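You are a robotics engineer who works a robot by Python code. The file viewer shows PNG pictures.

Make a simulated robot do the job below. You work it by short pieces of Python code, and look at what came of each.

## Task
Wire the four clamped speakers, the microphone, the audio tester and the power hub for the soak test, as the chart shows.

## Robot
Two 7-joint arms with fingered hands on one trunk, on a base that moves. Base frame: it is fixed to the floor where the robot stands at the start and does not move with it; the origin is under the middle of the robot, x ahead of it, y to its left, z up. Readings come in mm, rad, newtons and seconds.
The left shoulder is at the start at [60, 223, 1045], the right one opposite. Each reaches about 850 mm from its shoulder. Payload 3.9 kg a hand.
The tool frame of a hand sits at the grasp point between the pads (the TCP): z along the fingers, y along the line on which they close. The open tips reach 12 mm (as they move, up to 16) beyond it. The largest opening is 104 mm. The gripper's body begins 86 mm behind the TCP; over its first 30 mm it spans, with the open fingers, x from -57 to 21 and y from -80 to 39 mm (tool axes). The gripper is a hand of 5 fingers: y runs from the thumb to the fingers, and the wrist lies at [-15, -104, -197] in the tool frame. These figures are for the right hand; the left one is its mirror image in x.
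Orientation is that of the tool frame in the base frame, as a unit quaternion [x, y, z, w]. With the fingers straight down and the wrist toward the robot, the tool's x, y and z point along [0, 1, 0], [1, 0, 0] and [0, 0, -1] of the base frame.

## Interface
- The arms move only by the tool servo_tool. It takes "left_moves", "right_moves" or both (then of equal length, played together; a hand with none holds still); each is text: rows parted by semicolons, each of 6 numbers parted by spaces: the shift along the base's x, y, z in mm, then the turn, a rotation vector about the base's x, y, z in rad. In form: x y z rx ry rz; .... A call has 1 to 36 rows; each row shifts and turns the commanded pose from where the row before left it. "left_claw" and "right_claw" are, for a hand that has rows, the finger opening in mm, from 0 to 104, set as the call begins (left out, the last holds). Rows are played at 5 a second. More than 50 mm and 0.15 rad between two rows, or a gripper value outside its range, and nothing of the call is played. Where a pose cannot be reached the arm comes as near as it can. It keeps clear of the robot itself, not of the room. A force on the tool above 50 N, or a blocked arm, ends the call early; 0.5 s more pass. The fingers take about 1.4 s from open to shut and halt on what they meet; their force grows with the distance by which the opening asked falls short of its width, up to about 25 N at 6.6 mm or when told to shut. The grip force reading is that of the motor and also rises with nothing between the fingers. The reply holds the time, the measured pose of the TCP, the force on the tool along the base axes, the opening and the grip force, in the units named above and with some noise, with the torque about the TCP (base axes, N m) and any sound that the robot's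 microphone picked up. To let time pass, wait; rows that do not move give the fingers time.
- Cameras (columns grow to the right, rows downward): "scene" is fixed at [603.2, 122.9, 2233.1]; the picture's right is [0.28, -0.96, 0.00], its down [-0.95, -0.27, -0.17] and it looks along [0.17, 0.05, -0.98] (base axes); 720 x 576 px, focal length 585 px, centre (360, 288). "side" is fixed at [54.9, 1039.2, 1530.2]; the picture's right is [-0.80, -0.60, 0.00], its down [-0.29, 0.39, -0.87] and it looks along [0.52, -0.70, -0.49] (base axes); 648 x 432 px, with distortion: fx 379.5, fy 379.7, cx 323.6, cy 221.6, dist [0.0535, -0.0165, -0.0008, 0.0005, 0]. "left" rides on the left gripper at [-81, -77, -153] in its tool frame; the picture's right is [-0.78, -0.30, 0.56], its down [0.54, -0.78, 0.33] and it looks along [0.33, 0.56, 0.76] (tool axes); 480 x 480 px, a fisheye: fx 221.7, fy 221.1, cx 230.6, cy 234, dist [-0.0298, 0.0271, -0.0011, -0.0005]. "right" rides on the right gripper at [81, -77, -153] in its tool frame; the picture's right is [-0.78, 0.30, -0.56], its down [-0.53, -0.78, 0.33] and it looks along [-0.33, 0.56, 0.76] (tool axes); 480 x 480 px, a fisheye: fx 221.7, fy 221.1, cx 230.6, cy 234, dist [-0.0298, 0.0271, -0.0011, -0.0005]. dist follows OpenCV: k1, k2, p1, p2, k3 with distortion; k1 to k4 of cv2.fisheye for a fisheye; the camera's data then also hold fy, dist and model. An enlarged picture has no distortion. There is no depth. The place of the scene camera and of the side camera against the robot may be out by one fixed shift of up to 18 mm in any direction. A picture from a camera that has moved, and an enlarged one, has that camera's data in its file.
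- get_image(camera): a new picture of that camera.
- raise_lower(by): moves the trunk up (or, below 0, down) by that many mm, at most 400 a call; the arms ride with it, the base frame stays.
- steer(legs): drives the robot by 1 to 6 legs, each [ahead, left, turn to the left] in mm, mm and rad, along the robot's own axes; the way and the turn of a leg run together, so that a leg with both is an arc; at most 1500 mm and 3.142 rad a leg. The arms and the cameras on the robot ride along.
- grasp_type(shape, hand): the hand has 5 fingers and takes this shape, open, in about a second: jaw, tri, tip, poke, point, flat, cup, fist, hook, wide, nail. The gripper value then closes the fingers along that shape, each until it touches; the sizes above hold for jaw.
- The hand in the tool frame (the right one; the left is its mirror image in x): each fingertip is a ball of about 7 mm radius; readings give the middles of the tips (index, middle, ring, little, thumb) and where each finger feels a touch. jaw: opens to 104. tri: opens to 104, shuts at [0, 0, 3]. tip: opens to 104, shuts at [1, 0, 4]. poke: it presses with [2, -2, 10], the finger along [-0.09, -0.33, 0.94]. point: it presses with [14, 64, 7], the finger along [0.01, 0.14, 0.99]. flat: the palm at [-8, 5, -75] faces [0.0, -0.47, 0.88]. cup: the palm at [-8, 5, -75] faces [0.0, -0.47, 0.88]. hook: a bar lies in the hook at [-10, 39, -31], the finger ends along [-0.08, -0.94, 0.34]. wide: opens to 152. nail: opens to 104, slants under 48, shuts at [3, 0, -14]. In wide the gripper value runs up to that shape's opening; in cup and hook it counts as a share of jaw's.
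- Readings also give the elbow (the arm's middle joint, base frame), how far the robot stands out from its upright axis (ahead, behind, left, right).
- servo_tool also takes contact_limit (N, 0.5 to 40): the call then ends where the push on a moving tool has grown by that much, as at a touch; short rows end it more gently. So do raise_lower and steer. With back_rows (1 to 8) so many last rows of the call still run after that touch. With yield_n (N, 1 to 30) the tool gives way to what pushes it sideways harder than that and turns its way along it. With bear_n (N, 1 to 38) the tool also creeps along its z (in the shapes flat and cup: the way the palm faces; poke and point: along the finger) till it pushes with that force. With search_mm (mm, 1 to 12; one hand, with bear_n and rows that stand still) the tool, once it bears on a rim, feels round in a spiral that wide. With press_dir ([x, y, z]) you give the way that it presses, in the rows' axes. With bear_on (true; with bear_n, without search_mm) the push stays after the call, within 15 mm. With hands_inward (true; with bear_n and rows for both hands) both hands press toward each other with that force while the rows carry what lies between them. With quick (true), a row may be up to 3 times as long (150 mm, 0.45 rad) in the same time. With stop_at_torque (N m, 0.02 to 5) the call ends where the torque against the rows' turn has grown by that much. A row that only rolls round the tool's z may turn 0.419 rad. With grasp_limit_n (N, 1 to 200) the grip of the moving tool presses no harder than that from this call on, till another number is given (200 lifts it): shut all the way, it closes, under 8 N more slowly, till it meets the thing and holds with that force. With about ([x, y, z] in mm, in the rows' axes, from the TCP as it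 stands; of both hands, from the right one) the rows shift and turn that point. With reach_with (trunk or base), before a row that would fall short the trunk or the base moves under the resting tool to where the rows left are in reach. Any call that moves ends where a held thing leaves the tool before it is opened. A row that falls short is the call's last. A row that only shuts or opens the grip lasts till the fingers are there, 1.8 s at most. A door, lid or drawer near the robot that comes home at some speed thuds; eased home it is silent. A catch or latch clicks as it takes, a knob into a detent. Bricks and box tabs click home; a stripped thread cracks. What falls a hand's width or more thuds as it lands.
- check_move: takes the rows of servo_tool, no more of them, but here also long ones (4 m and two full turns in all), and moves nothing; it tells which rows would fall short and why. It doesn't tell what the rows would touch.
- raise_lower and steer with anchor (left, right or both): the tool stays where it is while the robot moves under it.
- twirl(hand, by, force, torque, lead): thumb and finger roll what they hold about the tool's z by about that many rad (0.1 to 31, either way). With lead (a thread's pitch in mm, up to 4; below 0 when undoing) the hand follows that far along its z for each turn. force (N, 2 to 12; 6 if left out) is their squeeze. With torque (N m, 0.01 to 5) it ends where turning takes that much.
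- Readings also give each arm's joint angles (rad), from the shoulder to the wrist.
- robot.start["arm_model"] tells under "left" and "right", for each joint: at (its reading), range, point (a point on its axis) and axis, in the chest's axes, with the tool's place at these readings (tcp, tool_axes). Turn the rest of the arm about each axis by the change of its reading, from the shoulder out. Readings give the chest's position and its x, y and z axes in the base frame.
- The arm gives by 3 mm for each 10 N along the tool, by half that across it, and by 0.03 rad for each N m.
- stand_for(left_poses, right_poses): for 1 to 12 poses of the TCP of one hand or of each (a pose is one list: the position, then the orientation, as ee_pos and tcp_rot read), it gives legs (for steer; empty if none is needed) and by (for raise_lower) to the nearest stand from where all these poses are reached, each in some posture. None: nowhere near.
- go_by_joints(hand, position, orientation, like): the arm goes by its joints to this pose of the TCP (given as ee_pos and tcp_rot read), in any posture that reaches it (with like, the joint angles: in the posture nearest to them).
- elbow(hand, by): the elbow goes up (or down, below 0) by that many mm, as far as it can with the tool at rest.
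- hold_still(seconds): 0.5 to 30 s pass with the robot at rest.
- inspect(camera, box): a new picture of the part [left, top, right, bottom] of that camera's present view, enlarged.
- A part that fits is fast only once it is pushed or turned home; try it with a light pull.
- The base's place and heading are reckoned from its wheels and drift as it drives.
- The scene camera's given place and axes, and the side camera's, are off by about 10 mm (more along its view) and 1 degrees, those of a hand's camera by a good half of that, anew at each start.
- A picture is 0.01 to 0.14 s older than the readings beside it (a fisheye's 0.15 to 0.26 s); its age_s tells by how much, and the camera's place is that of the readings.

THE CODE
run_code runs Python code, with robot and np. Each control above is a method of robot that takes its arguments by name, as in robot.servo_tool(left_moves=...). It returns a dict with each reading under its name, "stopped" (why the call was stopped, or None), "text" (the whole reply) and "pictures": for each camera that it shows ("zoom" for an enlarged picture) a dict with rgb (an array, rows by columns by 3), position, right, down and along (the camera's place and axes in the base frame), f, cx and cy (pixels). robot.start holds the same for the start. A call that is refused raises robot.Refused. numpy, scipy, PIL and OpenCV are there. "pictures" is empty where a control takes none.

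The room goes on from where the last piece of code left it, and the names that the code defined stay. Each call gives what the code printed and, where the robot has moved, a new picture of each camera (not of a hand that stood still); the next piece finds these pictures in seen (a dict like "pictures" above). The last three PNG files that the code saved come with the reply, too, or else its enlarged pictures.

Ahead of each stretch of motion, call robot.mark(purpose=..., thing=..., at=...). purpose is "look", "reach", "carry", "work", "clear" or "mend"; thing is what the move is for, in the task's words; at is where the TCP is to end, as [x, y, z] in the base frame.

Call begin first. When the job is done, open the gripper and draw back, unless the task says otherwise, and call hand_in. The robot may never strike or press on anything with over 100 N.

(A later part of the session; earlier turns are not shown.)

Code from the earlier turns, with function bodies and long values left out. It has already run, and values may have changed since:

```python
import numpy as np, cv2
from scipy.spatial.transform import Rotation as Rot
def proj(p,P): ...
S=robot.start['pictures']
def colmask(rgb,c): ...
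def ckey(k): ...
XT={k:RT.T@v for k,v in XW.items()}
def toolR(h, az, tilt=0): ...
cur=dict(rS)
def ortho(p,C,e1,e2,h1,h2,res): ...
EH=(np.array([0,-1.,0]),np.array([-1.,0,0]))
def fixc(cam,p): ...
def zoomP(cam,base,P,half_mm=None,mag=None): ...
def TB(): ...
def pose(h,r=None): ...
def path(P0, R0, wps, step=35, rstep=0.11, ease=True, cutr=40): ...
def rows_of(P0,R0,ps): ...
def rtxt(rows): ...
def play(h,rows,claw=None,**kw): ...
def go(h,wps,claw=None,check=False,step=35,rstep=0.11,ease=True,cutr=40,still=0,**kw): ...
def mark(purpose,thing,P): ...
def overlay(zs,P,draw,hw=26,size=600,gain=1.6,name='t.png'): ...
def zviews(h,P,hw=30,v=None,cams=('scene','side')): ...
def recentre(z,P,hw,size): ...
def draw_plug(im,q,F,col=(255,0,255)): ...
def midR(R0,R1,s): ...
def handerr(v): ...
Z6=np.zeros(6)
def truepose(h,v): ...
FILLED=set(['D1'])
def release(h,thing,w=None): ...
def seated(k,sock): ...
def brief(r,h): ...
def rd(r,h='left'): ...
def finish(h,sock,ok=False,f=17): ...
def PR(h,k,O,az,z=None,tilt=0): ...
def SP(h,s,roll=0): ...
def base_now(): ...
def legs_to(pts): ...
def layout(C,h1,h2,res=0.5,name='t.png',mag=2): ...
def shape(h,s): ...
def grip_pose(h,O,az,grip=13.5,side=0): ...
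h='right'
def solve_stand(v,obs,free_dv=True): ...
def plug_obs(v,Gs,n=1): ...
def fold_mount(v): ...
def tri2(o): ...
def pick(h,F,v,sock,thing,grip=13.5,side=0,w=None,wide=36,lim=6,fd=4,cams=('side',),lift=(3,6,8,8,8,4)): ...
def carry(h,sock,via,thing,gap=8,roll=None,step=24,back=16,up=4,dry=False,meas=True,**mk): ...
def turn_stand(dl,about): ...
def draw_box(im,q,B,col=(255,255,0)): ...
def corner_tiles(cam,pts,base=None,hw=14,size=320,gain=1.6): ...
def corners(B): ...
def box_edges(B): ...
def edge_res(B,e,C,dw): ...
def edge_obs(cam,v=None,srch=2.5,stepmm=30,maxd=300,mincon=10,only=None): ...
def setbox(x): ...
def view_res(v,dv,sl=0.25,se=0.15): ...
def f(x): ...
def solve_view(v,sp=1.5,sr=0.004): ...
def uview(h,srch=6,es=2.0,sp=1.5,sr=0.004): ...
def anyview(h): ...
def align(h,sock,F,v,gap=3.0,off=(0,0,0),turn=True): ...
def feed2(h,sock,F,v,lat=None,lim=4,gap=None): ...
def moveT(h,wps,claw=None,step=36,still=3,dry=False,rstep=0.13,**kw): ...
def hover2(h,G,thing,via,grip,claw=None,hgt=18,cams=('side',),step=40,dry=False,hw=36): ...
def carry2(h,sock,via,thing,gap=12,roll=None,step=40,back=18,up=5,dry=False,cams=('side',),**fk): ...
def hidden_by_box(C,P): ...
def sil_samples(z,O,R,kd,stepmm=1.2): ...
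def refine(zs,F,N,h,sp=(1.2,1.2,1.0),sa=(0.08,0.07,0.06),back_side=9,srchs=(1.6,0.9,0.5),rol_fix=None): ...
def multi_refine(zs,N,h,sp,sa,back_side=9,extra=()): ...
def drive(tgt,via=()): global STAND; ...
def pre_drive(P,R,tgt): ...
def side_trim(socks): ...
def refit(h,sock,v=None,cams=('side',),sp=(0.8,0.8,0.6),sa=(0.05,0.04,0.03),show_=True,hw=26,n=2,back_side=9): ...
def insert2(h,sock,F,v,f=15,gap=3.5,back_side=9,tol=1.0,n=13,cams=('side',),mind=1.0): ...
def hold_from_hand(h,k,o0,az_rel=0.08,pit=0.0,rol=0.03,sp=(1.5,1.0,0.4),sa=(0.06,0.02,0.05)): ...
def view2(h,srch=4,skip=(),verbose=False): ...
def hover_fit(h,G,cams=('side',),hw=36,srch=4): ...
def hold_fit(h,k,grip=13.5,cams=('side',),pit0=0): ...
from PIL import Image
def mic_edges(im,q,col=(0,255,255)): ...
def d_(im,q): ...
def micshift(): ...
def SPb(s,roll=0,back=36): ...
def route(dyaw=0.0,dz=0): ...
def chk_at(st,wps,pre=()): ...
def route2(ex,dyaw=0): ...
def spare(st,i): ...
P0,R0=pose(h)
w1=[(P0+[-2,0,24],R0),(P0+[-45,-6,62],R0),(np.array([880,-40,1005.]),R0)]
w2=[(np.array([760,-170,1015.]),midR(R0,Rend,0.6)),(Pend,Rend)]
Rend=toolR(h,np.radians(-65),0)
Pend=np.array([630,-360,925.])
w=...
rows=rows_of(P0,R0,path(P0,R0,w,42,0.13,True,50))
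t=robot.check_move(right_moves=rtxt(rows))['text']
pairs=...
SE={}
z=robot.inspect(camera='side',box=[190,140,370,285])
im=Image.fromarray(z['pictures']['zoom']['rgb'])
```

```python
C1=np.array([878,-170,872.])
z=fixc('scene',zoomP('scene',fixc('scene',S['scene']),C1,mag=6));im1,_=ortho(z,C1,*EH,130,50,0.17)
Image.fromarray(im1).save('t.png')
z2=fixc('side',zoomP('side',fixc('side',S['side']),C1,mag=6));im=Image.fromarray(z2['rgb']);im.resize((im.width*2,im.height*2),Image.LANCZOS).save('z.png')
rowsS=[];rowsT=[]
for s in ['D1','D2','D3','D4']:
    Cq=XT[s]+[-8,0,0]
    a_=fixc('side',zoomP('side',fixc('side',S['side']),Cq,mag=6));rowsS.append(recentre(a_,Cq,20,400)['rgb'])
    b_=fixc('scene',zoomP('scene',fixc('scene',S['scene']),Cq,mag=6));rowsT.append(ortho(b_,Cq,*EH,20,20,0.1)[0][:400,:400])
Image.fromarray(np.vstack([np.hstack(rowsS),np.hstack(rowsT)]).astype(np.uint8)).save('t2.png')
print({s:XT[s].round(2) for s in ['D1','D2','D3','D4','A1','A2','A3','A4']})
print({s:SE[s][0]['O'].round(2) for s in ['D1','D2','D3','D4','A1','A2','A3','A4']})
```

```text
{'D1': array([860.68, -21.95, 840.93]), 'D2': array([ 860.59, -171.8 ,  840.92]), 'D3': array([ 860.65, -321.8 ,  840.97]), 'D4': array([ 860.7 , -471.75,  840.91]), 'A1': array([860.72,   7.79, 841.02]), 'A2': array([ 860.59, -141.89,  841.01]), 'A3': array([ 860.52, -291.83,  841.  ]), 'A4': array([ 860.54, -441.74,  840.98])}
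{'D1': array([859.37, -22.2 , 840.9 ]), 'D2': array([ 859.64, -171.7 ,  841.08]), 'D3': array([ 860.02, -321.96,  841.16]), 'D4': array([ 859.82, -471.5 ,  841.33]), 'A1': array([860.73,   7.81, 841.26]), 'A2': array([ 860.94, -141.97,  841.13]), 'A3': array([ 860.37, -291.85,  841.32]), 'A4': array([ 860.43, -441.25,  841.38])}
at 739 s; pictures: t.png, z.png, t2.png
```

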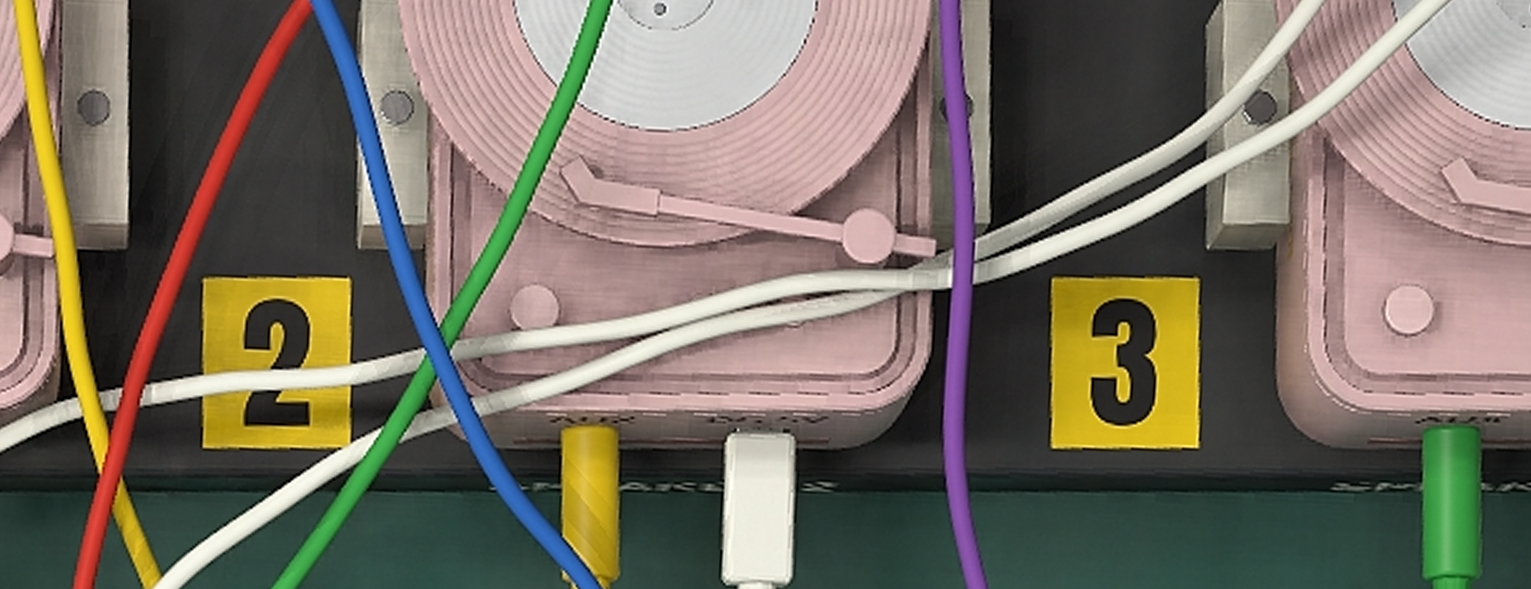

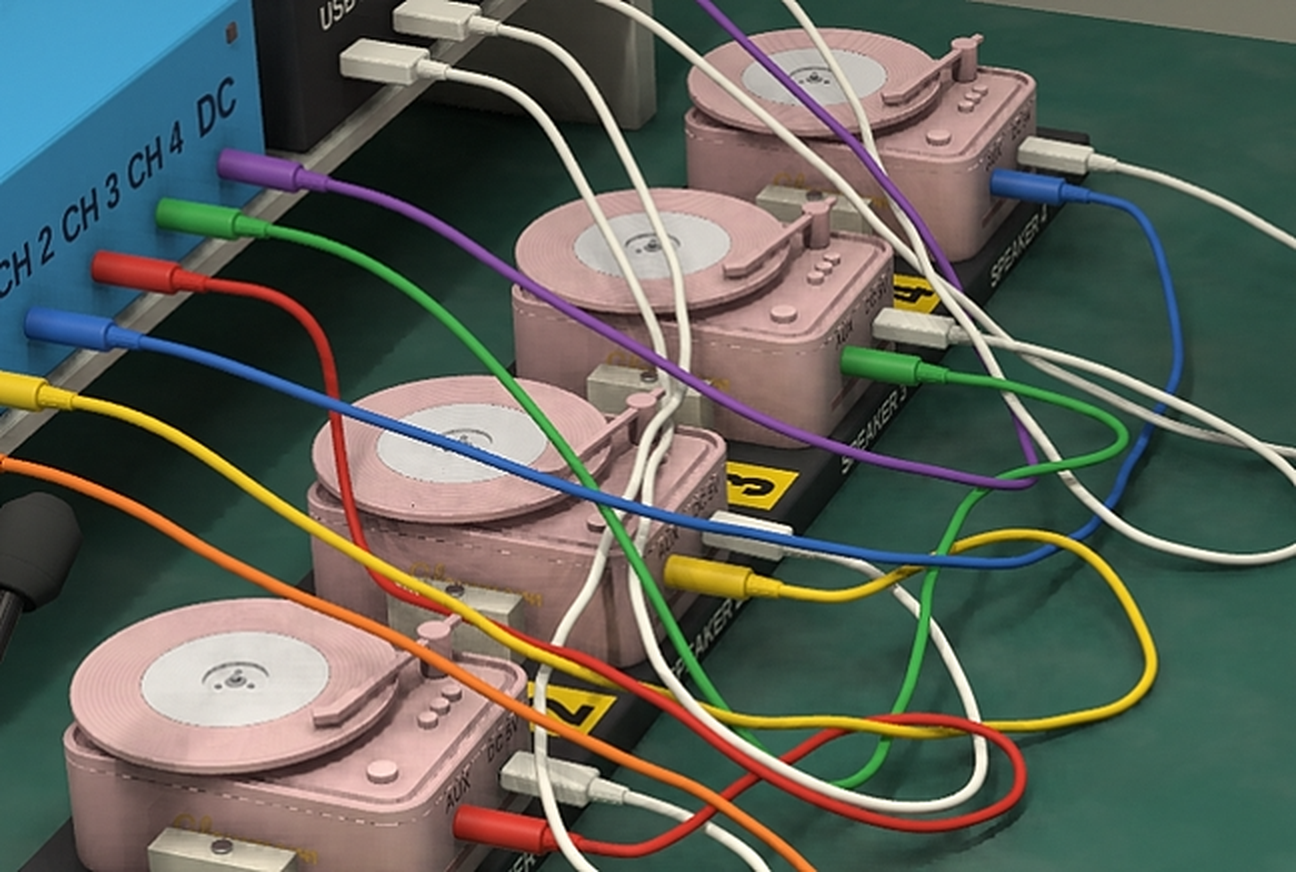

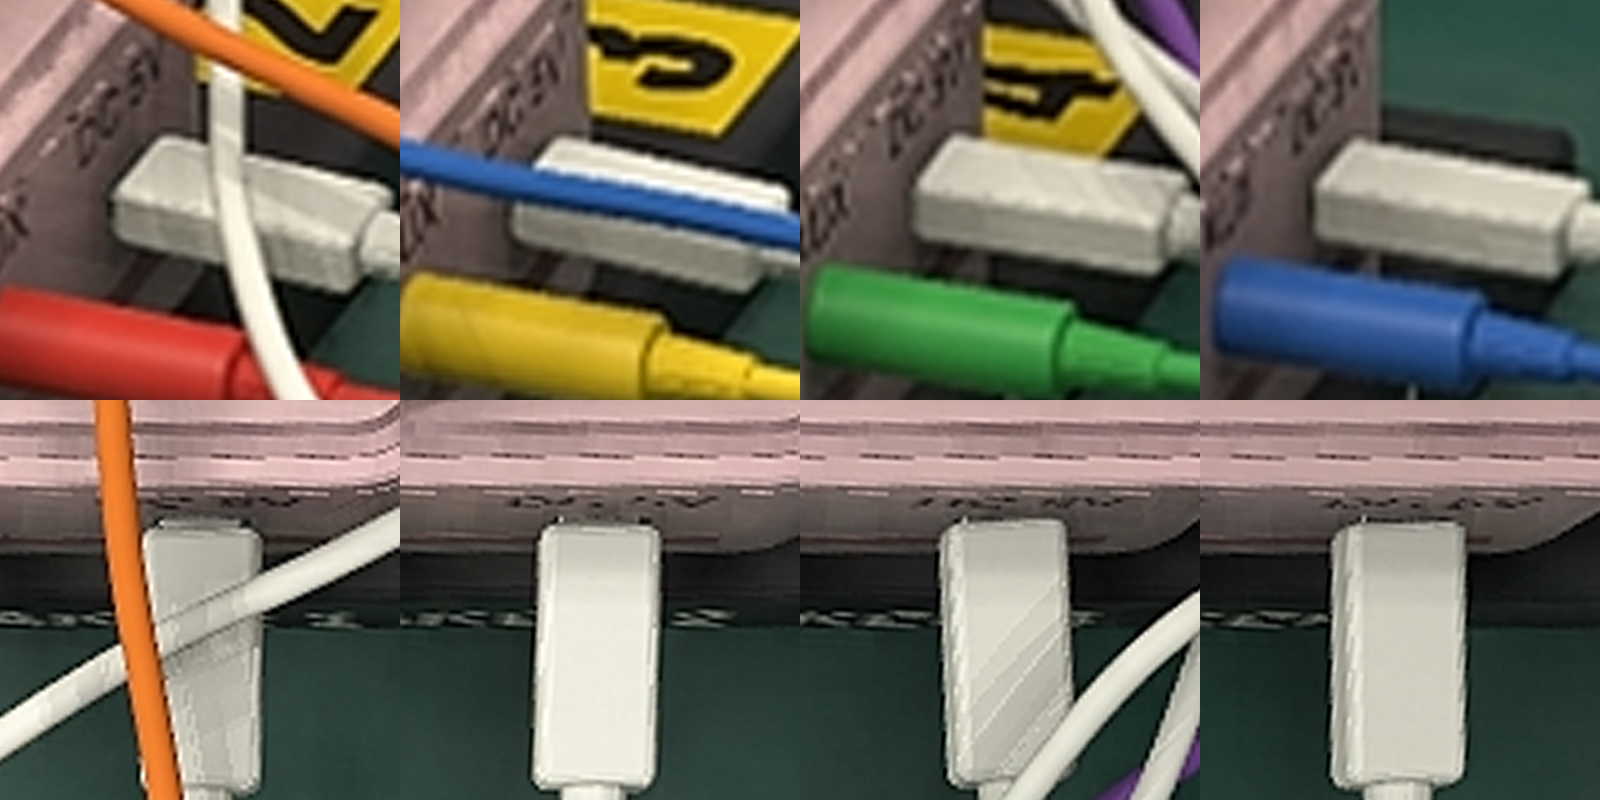

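```python
def tile_s(s):
    Cq=XT[s]+[-14,0,0];b_=fixc('scene',zoomP('scene',fixc('scene',S['scene']),Cq,mag=6))
    im=np.ascontiguousarray(np.clip(ortho(b_,Cq,*EH,11,21,0.07)[0]*1.2,0,255).astype(np.uint8))
    for x in (0,-25.5):
        u=int(round((21-(x+14))/0.07));cv2.line(im,(0,u),(25,u),(0,255,255),1);cv2.line(im,(im.shape[1]-25,u),(im.shape[1],u),(0,255,255),1)
    cv2.putText(im,s,(5,22),0,0.7,(0,255,255),2);return im
Image.fromarray(np.vstack([np.hstack([tile_s(s) for s in ['A1','A2','A3','A4','MO']]),np.hstack([tile_s(s) for s in ['D1','D2','D3','D4','TDC']])])).save('t.png')
Image.fromarray(np.vstack([np.hstack([tile_s(s) for s in ['MIC','CH1','CH2','CH3','CH4']]),np.hstack([tile_s(s) for s in ['U1','U2','U3','U4','U5']])])).save('t2.png')
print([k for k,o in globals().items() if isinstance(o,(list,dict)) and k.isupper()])
```

```text
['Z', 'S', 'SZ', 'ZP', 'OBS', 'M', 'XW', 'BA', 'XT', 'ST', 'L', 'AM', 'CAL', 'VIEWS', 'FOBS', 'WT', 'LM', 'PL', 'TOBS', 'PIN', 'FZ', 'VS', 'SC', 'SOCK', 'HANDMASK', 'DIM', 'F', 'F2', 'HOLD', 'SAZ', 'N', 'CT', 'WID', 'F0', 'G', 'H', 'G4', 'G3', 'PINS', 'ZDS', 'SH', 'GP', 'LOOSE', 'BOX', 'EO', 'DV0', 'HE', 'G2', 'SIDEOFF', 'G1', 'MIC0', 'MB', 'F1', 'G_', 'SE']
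at 739 s; pictures: t.png, t2.png
```

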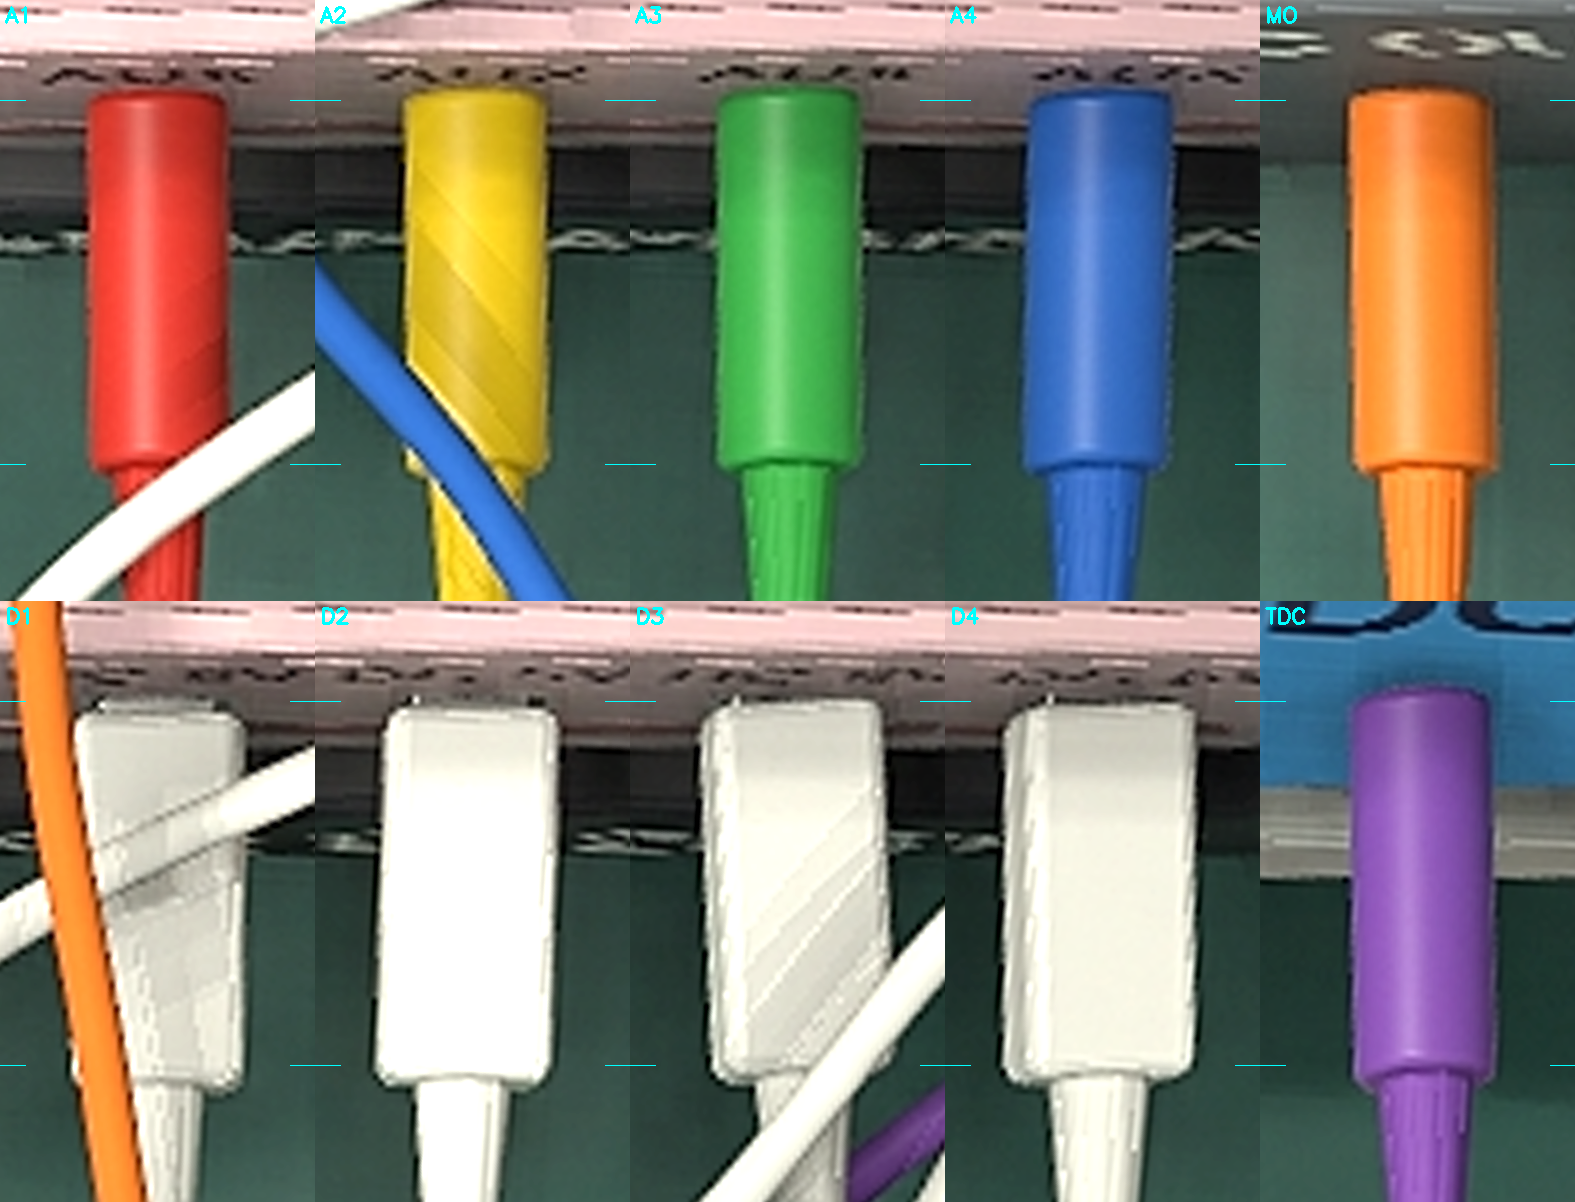

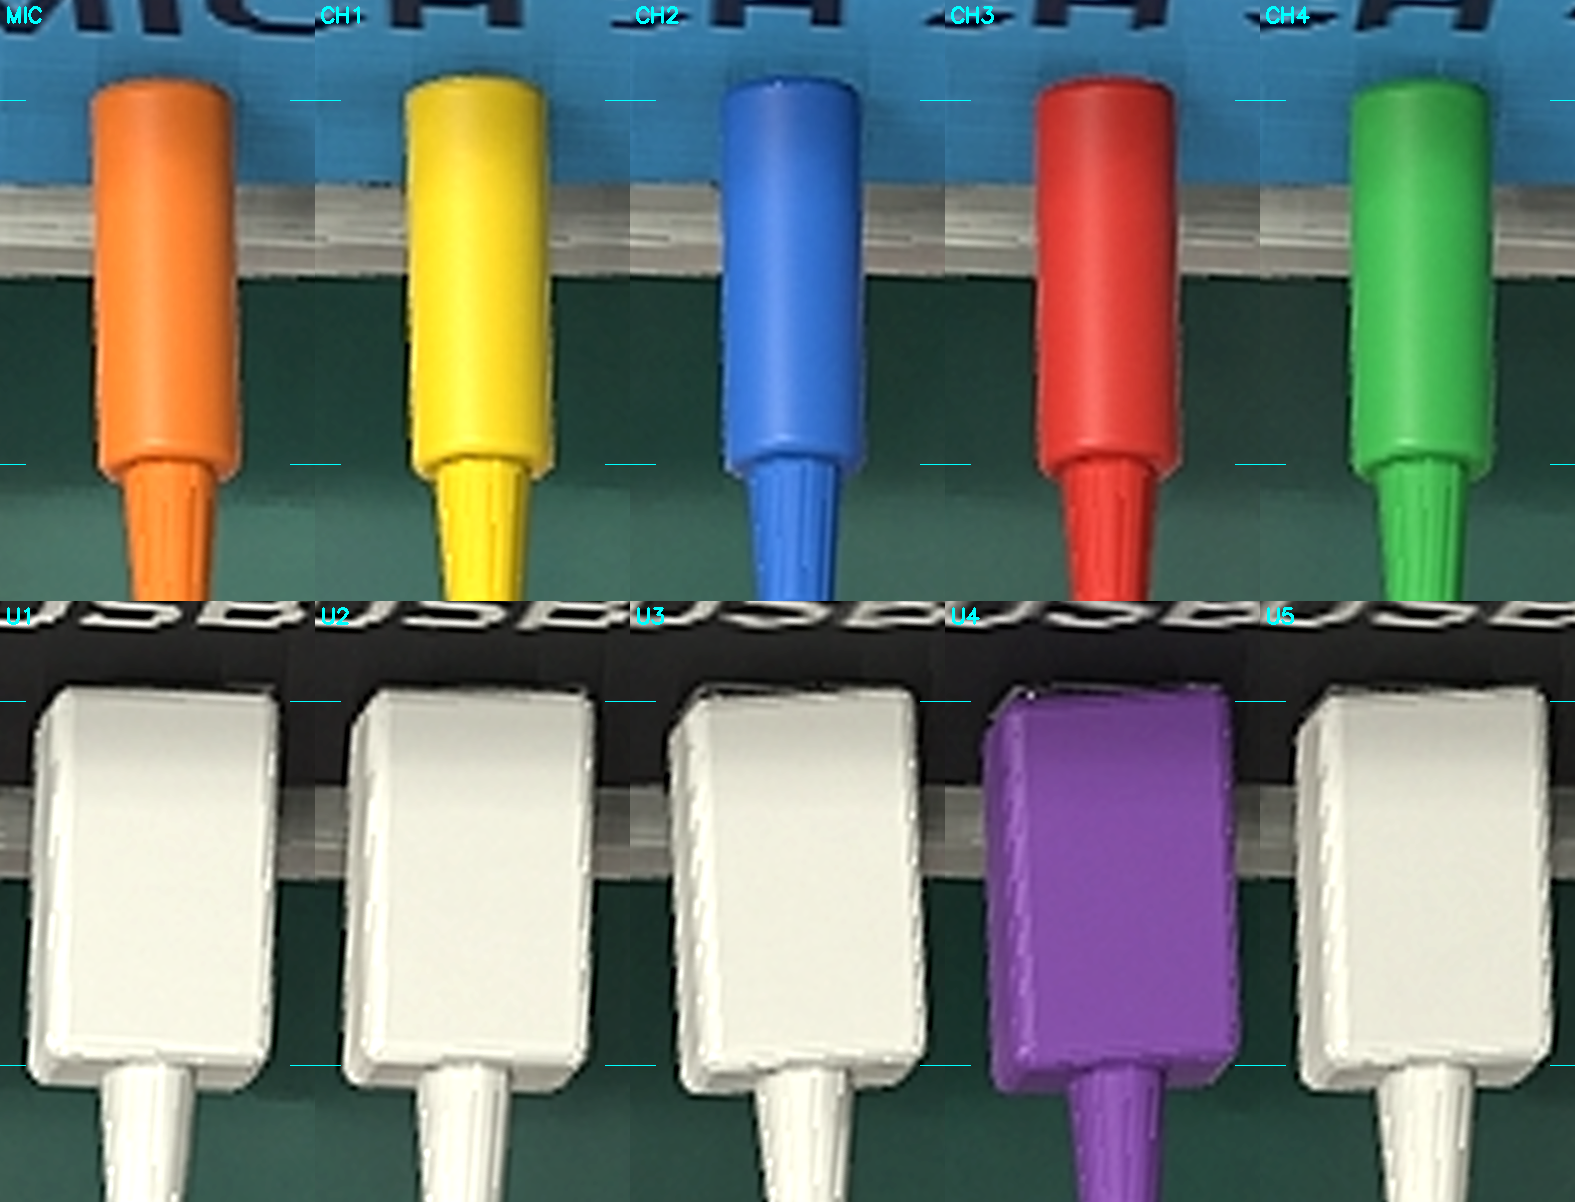

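```python
Cq=np.array([820,-20,845.])
za=fixc('scene',zoomP('scene',fixc('scene',S['scene']),Cq,mag=6));zb=fixc('side',zoomP('side',fixc('side',S['side']),Cq,mag=6))
import matplotlib;matplotlib.use('Agg')
```

```text
Traceback (most recent call last):
  File "code224", line 4, in <module>
    import matplotlib;matplotlib.use('Agg')
    ^^^^^^^^^^^^^^^^^
ModuleNotFoundError: No module named 'matplotlib'
at 739 s; pictures: 3920_zoom.png, 3921_zoom.png
```

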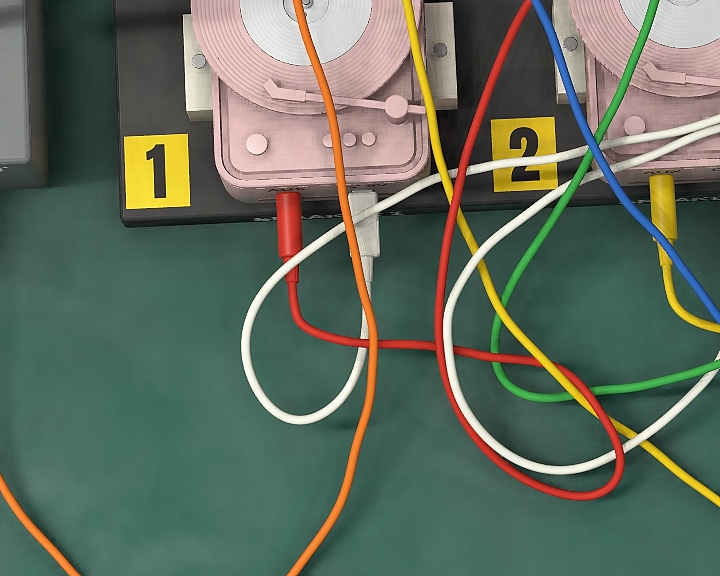

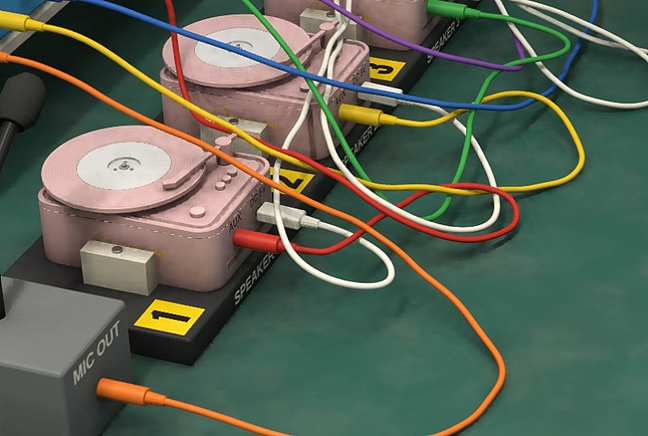

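```python
Cq=np.array([820,-20,845.])
za=fixc('scene',zoomP('scene',fixc('scene',S['scene']),Cq,mag=6));zb=fixc('side',zoomP('side',fixc('side',S['side']),Cq,mag=6))
xs=np.arange(760,868,1.0);ys=np.arange(-95,45,1.0);zz=np.arange(801,905,1.0)
Gd=np.stack(np.meshgrid(xs,ys,zz,indexing='ij'),-1).reshape(-1,3)
ua=np.round(proj(za,Gd)).astype(int);ub=np.round(proj(zb,Gd)).astype(int)
def look(m,u):
    ok=(u[:,0]>=0)&(u[:,1]>=0)&(u[:,0]<m.shape[1])&(u[:,1]<m.shape[0]);o=np.zeros(len(u),bool);o[ok]=m[u[ok,1],u[ok,0]]>0;return o
VOX={}
for k in ['orL','reL','yeL','w1C','grL']:
    ma=cv2.erode(colmask(za['rgb'],ckey(k)).astype(np.uint8),np.ones((2,2),np.uint8));mb=cv2.erode(colmask(zb['rgb'],ckey(k)).astype(np.uint8),np.ones((2,2),np.uint8))
    P=Gd[look(ma,ua)&look(mb,ub)];VOX[k]=P;print(k)
    from scipy.cluster.hierarchy import fclusterdata
    for x in range(770,866,10):
        Q=P[P[:,0]==x][:,1:]
        if len(Q)>1:
            lab=fclusterdata(Q,3,'distance');print('  X',x,[tuple(int(t) for t in Q[lab==l].mean(0).round())+(int((lab==l).sum()),) for l in np.unique(lab) if (lab==l).sum()>2])
Image.fromarray(za['rgb']).save('t.png');im=Image.fromarray(zb['rgb']);im.resize((im.width*2,im.height*2),Image.LANCZOS).save('z.png')
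print(cur['right_fingertips'])
```

```text
orL
  X 770 [(-19, 830, 16)]
  X 780 [(-22, 834, 13)]
  X 790 [(-23, 839, 13)]
  X 800 [(-24, 843, 14)]
  X 810 [(-23, 848, 12)]
  X 820 [(-20, 852, 12)]
  X 830 [(-19, 856, 13)]
  X 840 [(-17, 861, 14)]
  X 850 [(-16, 865, 15)]
  X 860 [(-14, 871, 12)]
reL
  X 770 [(-57, 824, 12)]
  X 780 [(-52, 830, 8), (-52, 847, 7)]
  X 790 [(-82, 829, 45), (-51, 835, 11)]
  X 800 [(1, 887, 19), (-15, 840, 54), (-28, 836, 4), (-41, 833, 7), (-50, 831, 10), (-50, 840, 12)]
  X 810 [(-51, 845, 13), (-50, 821, 6), (6, 841, 11), (5, 895, 9)]
  X 820 [(-52, 850, 12), (-51, 811, 13), (4, 898, 7), (8, 841, 7)]
  X 830 [(5, 901, 10), (-54, 853, 9), (-53, 803, 15)]
  X 840 [(-56, 856, 11), (8, 841, 103), (3, 902, 5)]
  X 850 [(-59, 858, 9), (8, 841, 110)]
  X 860 [(-62, 858, 7), (7, 841, 85)]
yeL
  X 780 [(-93, 875, 15)]
  X 790 [(-92, 830, 12), (-85, 876, 14)]
  X 800 [(-77, 882, 20), (-83, 833, 15)]
  X 810 [(-75, 836, 13), (-71, 884, 36)]
  X 820 [(-68, 886, 33), (-71, 842, 3)]
  X 850 [(-61, 840, 9)]
  X 860 [(-80, 831, 38), (-82, 837, 40), (-56, 857, 10), (-56, 846, 16), (-56, 839, 3)]
w1C
  X 770 [(-60, 827, 5), (16, 888, 7), (8, 839, 145), (-7, 869, 7)]
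  X 780 [(-56, 832, 6), (22, 900, 6), (21, 835, 11), (-15, 866, 6), (-11, 833, 16), (-9, 818, 11)]
  X 790 [(26, 838, 8), (25, 870, 8), (-54, 837, 6), (-19, 868, 5), (-17, 835, 9), (-15, 810, 7)]
  X 800 [(25, 872, 7), (27, 840, 9), (-22, 872, 4), (-18, 806, 8), (-54, 805, 10), (-54, 842, 4)]
  X 810 [(25, 843, 11), (22, 871, 15), (-20, 804, 6), (-20, 839, 3), (-54, 811, 7), (-54, 847, 4)]
  X 820 [(-25, 902, 3), (19, 844, 13), (15, 868, 27), (-60, 850, 12), (-56, 814, 3)]
  X 830 [(-6, 903, 10), (9, 847, 21), (5, 861, 24), (-22, 808, 9), (-23, 839, 15), (-67, 853, 14), (-62, 810, 9)]
  X 840 [(-79, 856, 37), (-70, 806, 8), (-24, 891, 25), (-23, 814, 34), (-23, 841, 68), (-6, 850, 75)]
  X 850 [(-38, 877, 5), (-23, 843, 133), (-26, 866, 30), (-94, 858, 37)]
  X 860 [(-19, 897, 3), (-47, 852, 43), (-40, 833, 52)]
grL
  X 780 [(-81, 818, 24)]
  X 820 [(-80, 839, 17)]
  X 830 [(-87, 844, 28)]
  X 840 [(-94, 852, 21)]
[[-0.2, 42.2, 3.0], [-9.9, -3.6, -47.7], [-24.6, -6.9, -55.6], [-36.0, -7.9, -62.1], [1.1, -43.1, 2.0]]
at 739 s; pictures: t.png, z.png
```

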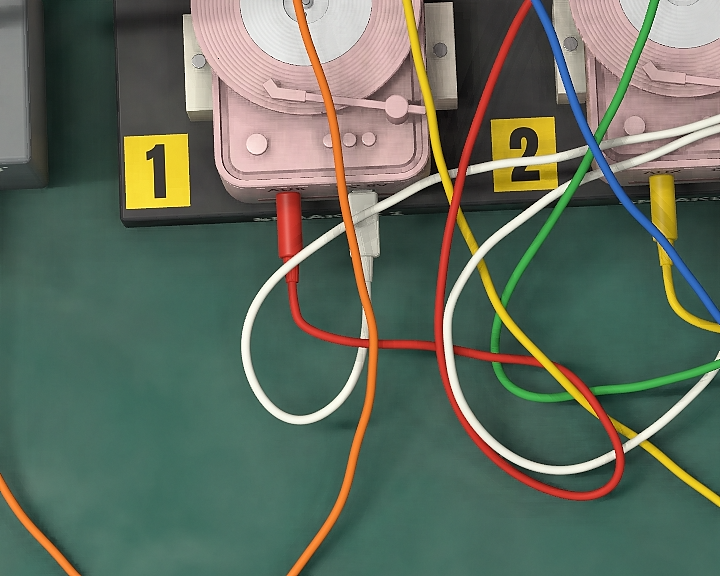

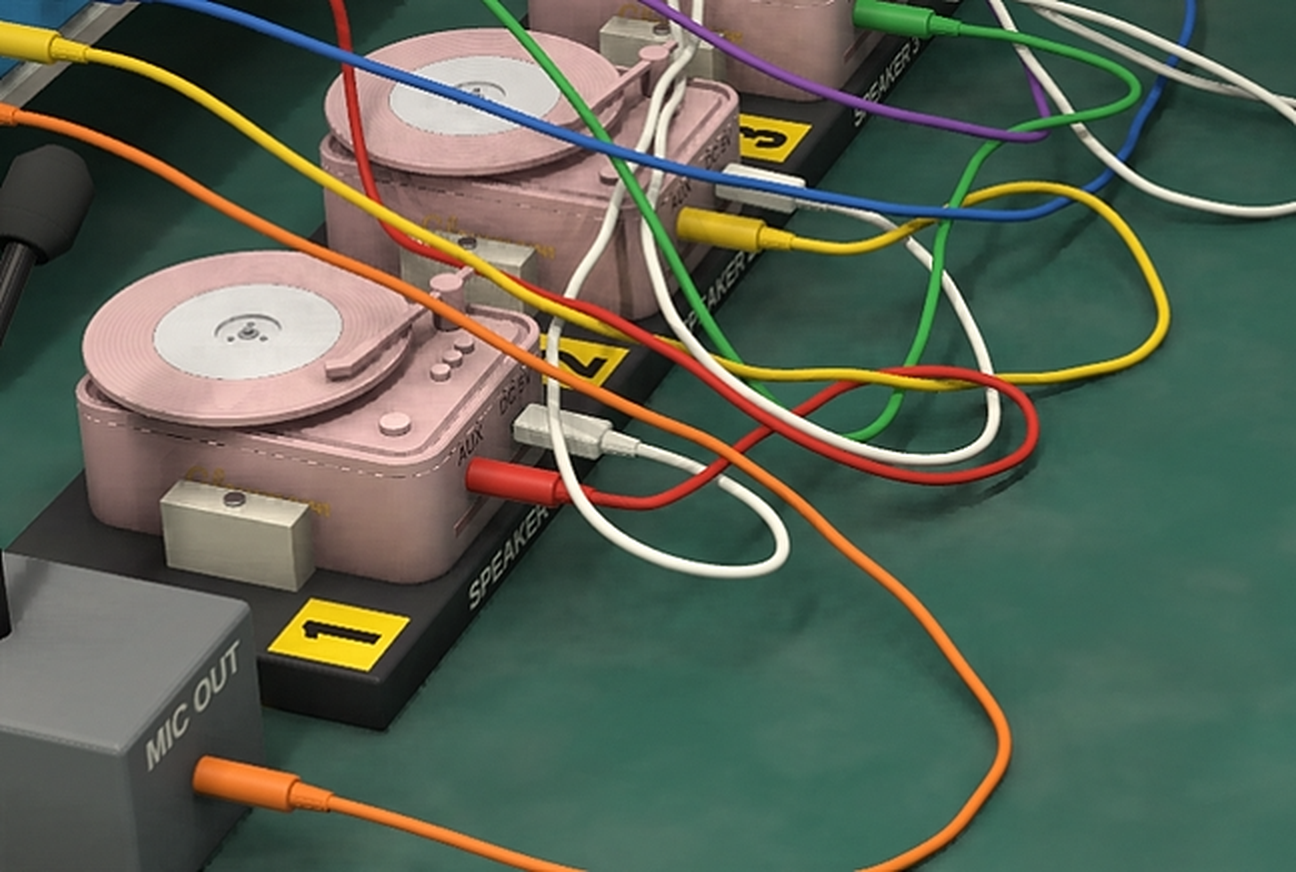

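```python
Rt=Rot.from_rotvec([0.33,0,0]).as_matrix()@toolR(h,0,0)
print('thumb dir (should have +z)',(-Rt[:,1]).round(2))
Ob=np.array([824.2,-22.2,840.9]);ob=np.array([3.5,-1.2,-11.5])
Pb=Ob-Rt@ob;print(Pb)
P0,R0=pose(h)
wps=[(np.array([720,-220,935.]),midR(R0,Rt,0.5)),(Pb+[-15,-20,85],Rt),(Pb+[0,0,42],Rt)]
rows=rows_of(P0,R0,path(P0,R0,wps+[(Pb,Rt),(Pb+[12,0,0],Rt)],42,0.13,True,50))
t=robot.check_move(right_moves=rtxt(rows))['text'];print(len(rows),t[:400])
if 'every row' in t and (-Rt[:,1])[2]>0:
    mark('reach','white lead at speaker 1 DC',Pb)
    r=moveT(h,wps,claw=20,step=40,still=4);rd(r,h)
    v=view2(h);print(v['weak'],handerr(v).round(1),cur['right_fingertips'])
    v_,zs=zviews(h,Ob+[8,0,0],hw=50,v=v,cams=('side',))
    overlay(zs,Ob+[8,0,8],lambda im,q:draw_plug(im,q,SE['D1'][0]),hw=48,gain=1.2,size=750)
```

```text
thumb dir (should have +z) [-0.    0.95  0.32]
[820.7   -19.609 829.632]
14 every row is in reach
right fingertips at the last pose, as now bent (base frame): [[824.0, 179.0, 814.0], [807.0, 202.0, 877.0], [792.0, 198.0, 886.0], [782.0, 194.0, 892.0], [802.0, 256.0, 842.0]]
13 rows every row is in reach
t 742.5   P [820.6 -18.9 871.5] az 0.4 pitch -0.2 roll -18.8 F [0.2 0.6 0.2] w 20.6 gf 0.1 margin 0.63 j6 elbow [ 728. -237. 1247.]
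    mean force: [-0.01, -0.02, -0.14]
view n 14 dv [ 0.7 -0.7 -2.3  1.7 -0.4 -6.1] res med 0.14 max 0.37 
False [ 0.7 -0.6  2.5] [[3.6, 17.0, -14.0], [-8.5, -4.8, -47.2], [-24.6, -6.9, -55.6], [-36.0, -7.9, -62.1], [2.7, -17.5, -15.0]]
at 743 s; pictures: scene, right, side, t.png
```

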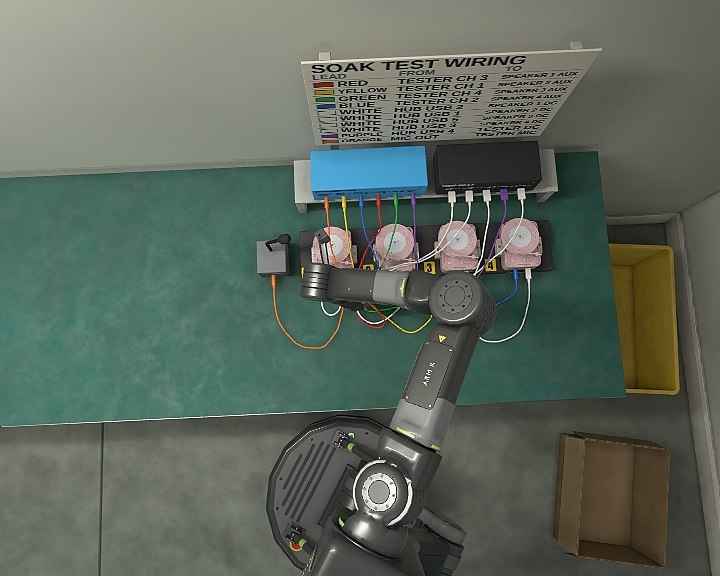

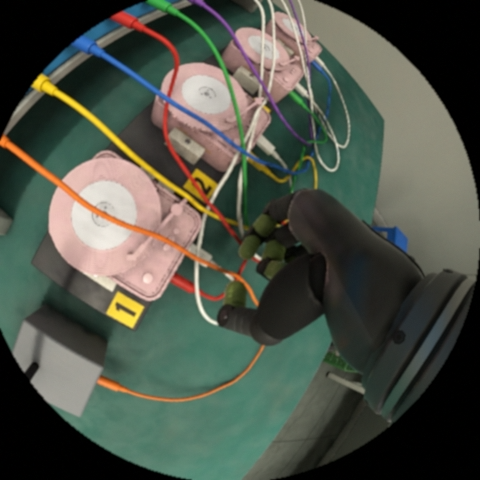

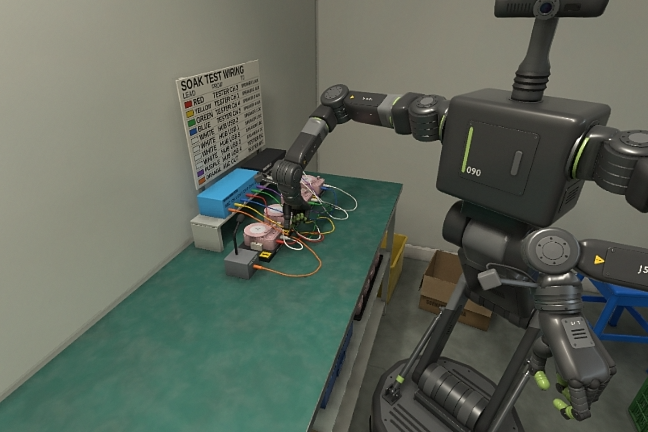

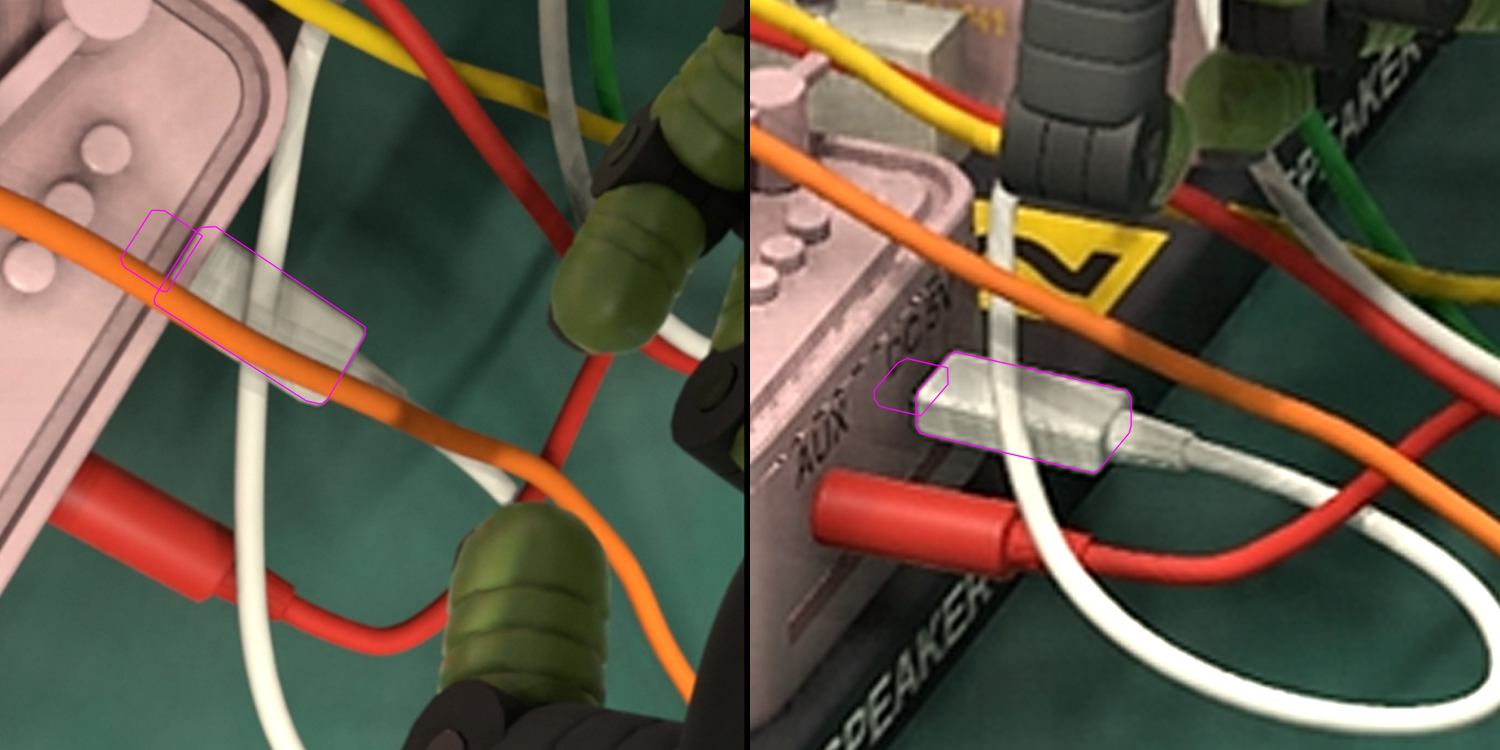

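```python
Pb=np.array([824.6,-22.2,840.3])-Rt@np.array([3.3,-1.0,-12.5])-handerr(v)*[1,1,0.85]
print(Pb)
r=go(h,[(Pb+[0,0,20],Rt),(Pb,Rt)],step=5,cutr=4,contact_limit=4,still=2);rd(r,h)
v=view2(h);print(handerr(v).round(1))
v_,zs=zviews(h,Ob+[4,0,0],hw=45,v=v,cams=('side',))
overlay(zs,Ob+[8,0,3],lambda im,q:draw_plug(im,q,SE['D1'][0]),hw=36,gain=1.4,size=750)
```

```text
[820.611 -18.46  826.068]
t 745.9   P [819.5 -20.6 828.3] az -0.1 pitch 0.3 roll -18.7 F [ 0.6  0.3 -0.3] w 20.5 gf 0.0 margin 0.75 j6 elbow [ 734. -218. 1232.]
    mean force: [-0.26, 0.02, 0.48]
view n 7 dv [ 0.3 -0.5 -3.3 -0.9  0.2 -7.3] res med 0.08 max 0.26 
[0.9 0.4 3.3]
at 746 s; pictures: scene, right, side, t.png
```

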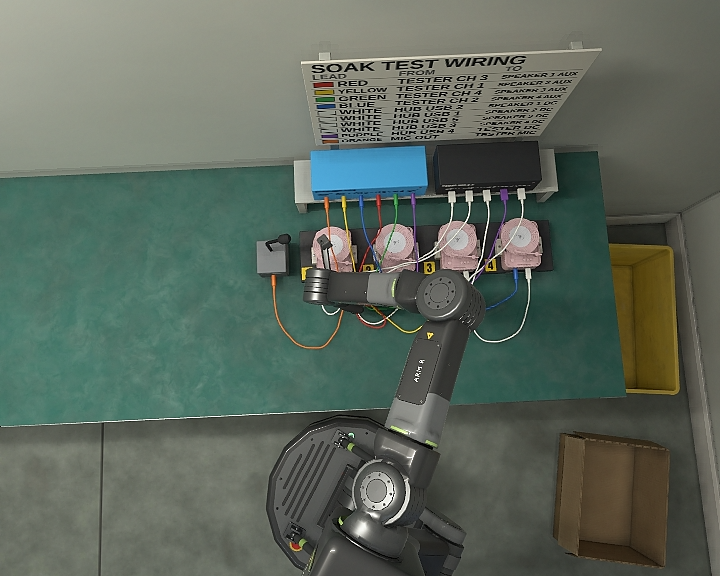

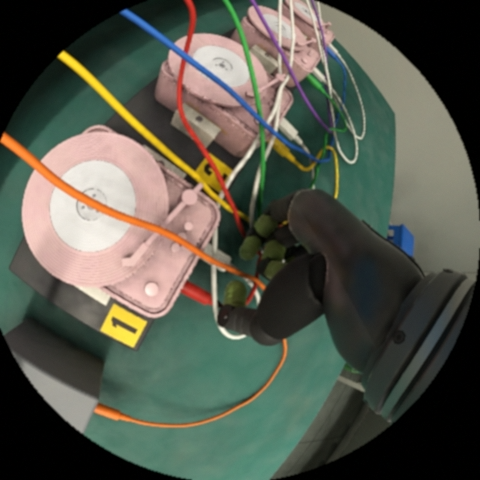

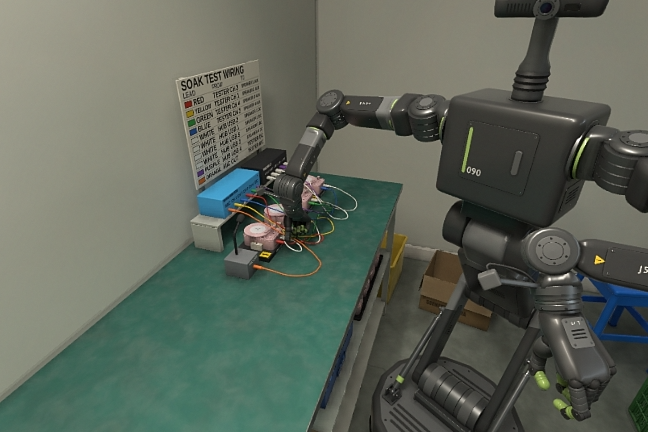

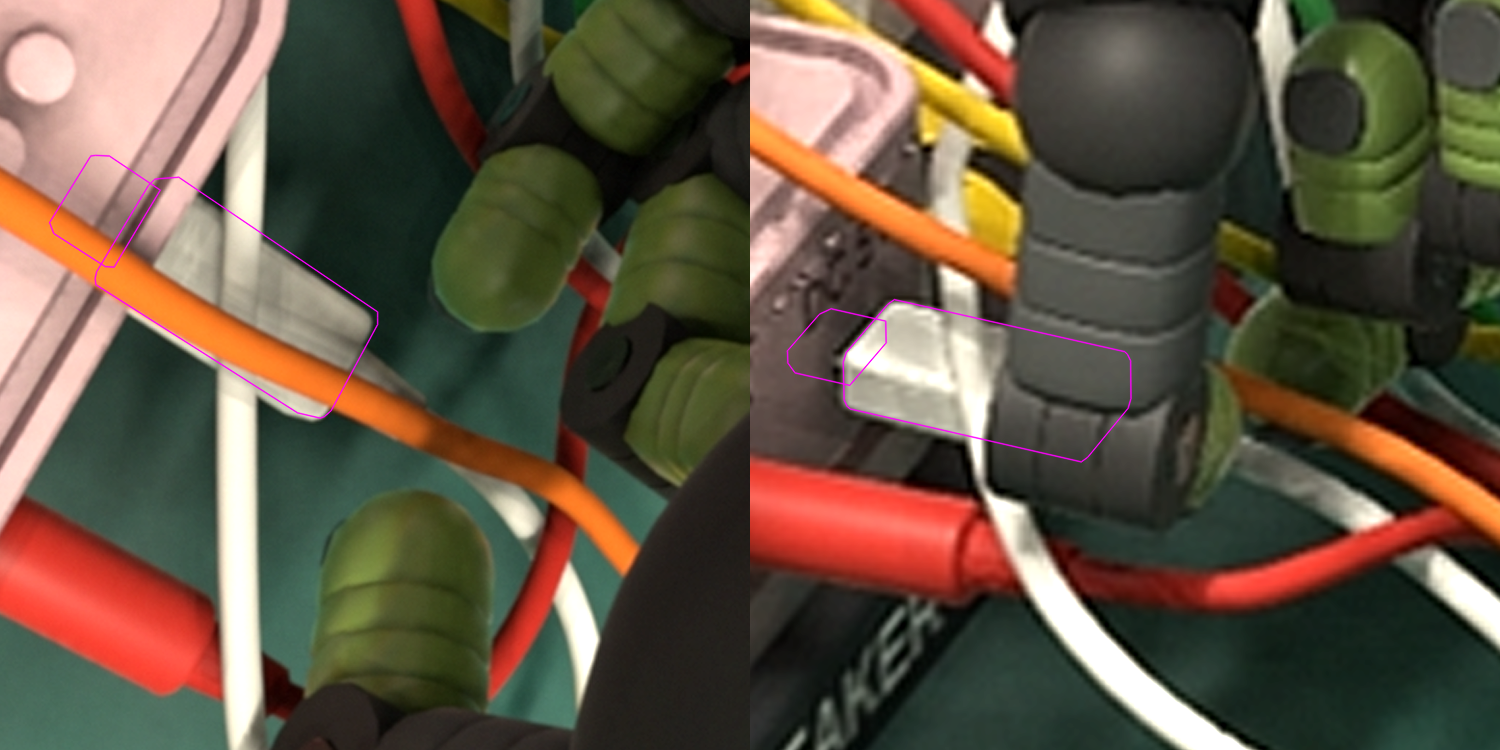

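```python
Pt,Rtt=truepose(h,v)
want=np.array([825.8,-22.2,840.4])-Rtt@np.array([3.3,-0.8,-13.5]);dd=want-Pt;print(dd.round(1))
A=TB()[0];a=np.array([1.,0,0])
mark('work','white lead at speaker 1 DC',pose(h)[0]+dd+[3,0,0])
r=play(h,[np.r_[A.T@dd/2,0,0,0]]*2+[Z6]*2,contact_limit=4);rd(r,h)
v=view2(h);Pt,Rtt=truepose(h,v);e=Rtt.T@(np.array([825.8,-22.2,840.4])-Pt);print('boot in tool',e.round(1))
if abs(e[2]+13.5)<1.8 and abs(e[1]+0.8)<2:
    r=play(h,[Z6]*4,claw=0,grasp_limit_n=8);rd(r,h)
    print(cur['right_fingertips'])
    v_,zs=zviews(h,Ob+[4,0,0],hw=45,v=view2(h),cams=('side',))
    overlay(zs,Ob+[12,0,3],lambda im,q:draw_plug(im,q,SE['D1'][0]),hw=30,gain=1.4,size=750)
```

```text
[ 2.7  2.1 -1.3]
t 746.9   P [822.8 -18.6 827.2] az -0.1 pitch 0.3 roll -18.7 F [ 0.4 -0.8  0.1] w 20.0 gf 0.0 margin 0.75 j6 elbow [ 733. -215. 1228.]
    mean force: [-0.11, -0.38, 0.31]
view n 7 dv [ 0.4  0.5 -2.8 -2.9 -0.1 -6. ] res med 0.09 max 0.19 
boot in tool [  3.7  -1.1 -13.5]
t 749.3   P [822.  -19.4 825. ] az -0.2 pitch 0.3 roll -18.7 F [ 0.6 -1.6 -0.1] w 0.1 gf 7.9 margin 0.75 j6 elbow [ 737. -217. 1226.]
    mean force: [-0.64, -0.48, 0.09] touch: [[7.1, -0.2, -10.7], -, -, -, [3.9, -5.3, -8.6]]
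[[7.7, 4.4, -12.7], [-7.7, -3.8, -57.9], [-24.8, -6.5, -64.5], [-36.5, -5.4, -69.1], [3.4, -9.9, -15.0]]
view n 7 dv [ 0.6  0.1 -1.8 -1.8  0.5 -6.8] res med 0.11 max 0.21
at 749 s; pictures: scene, right, side, t.png
```

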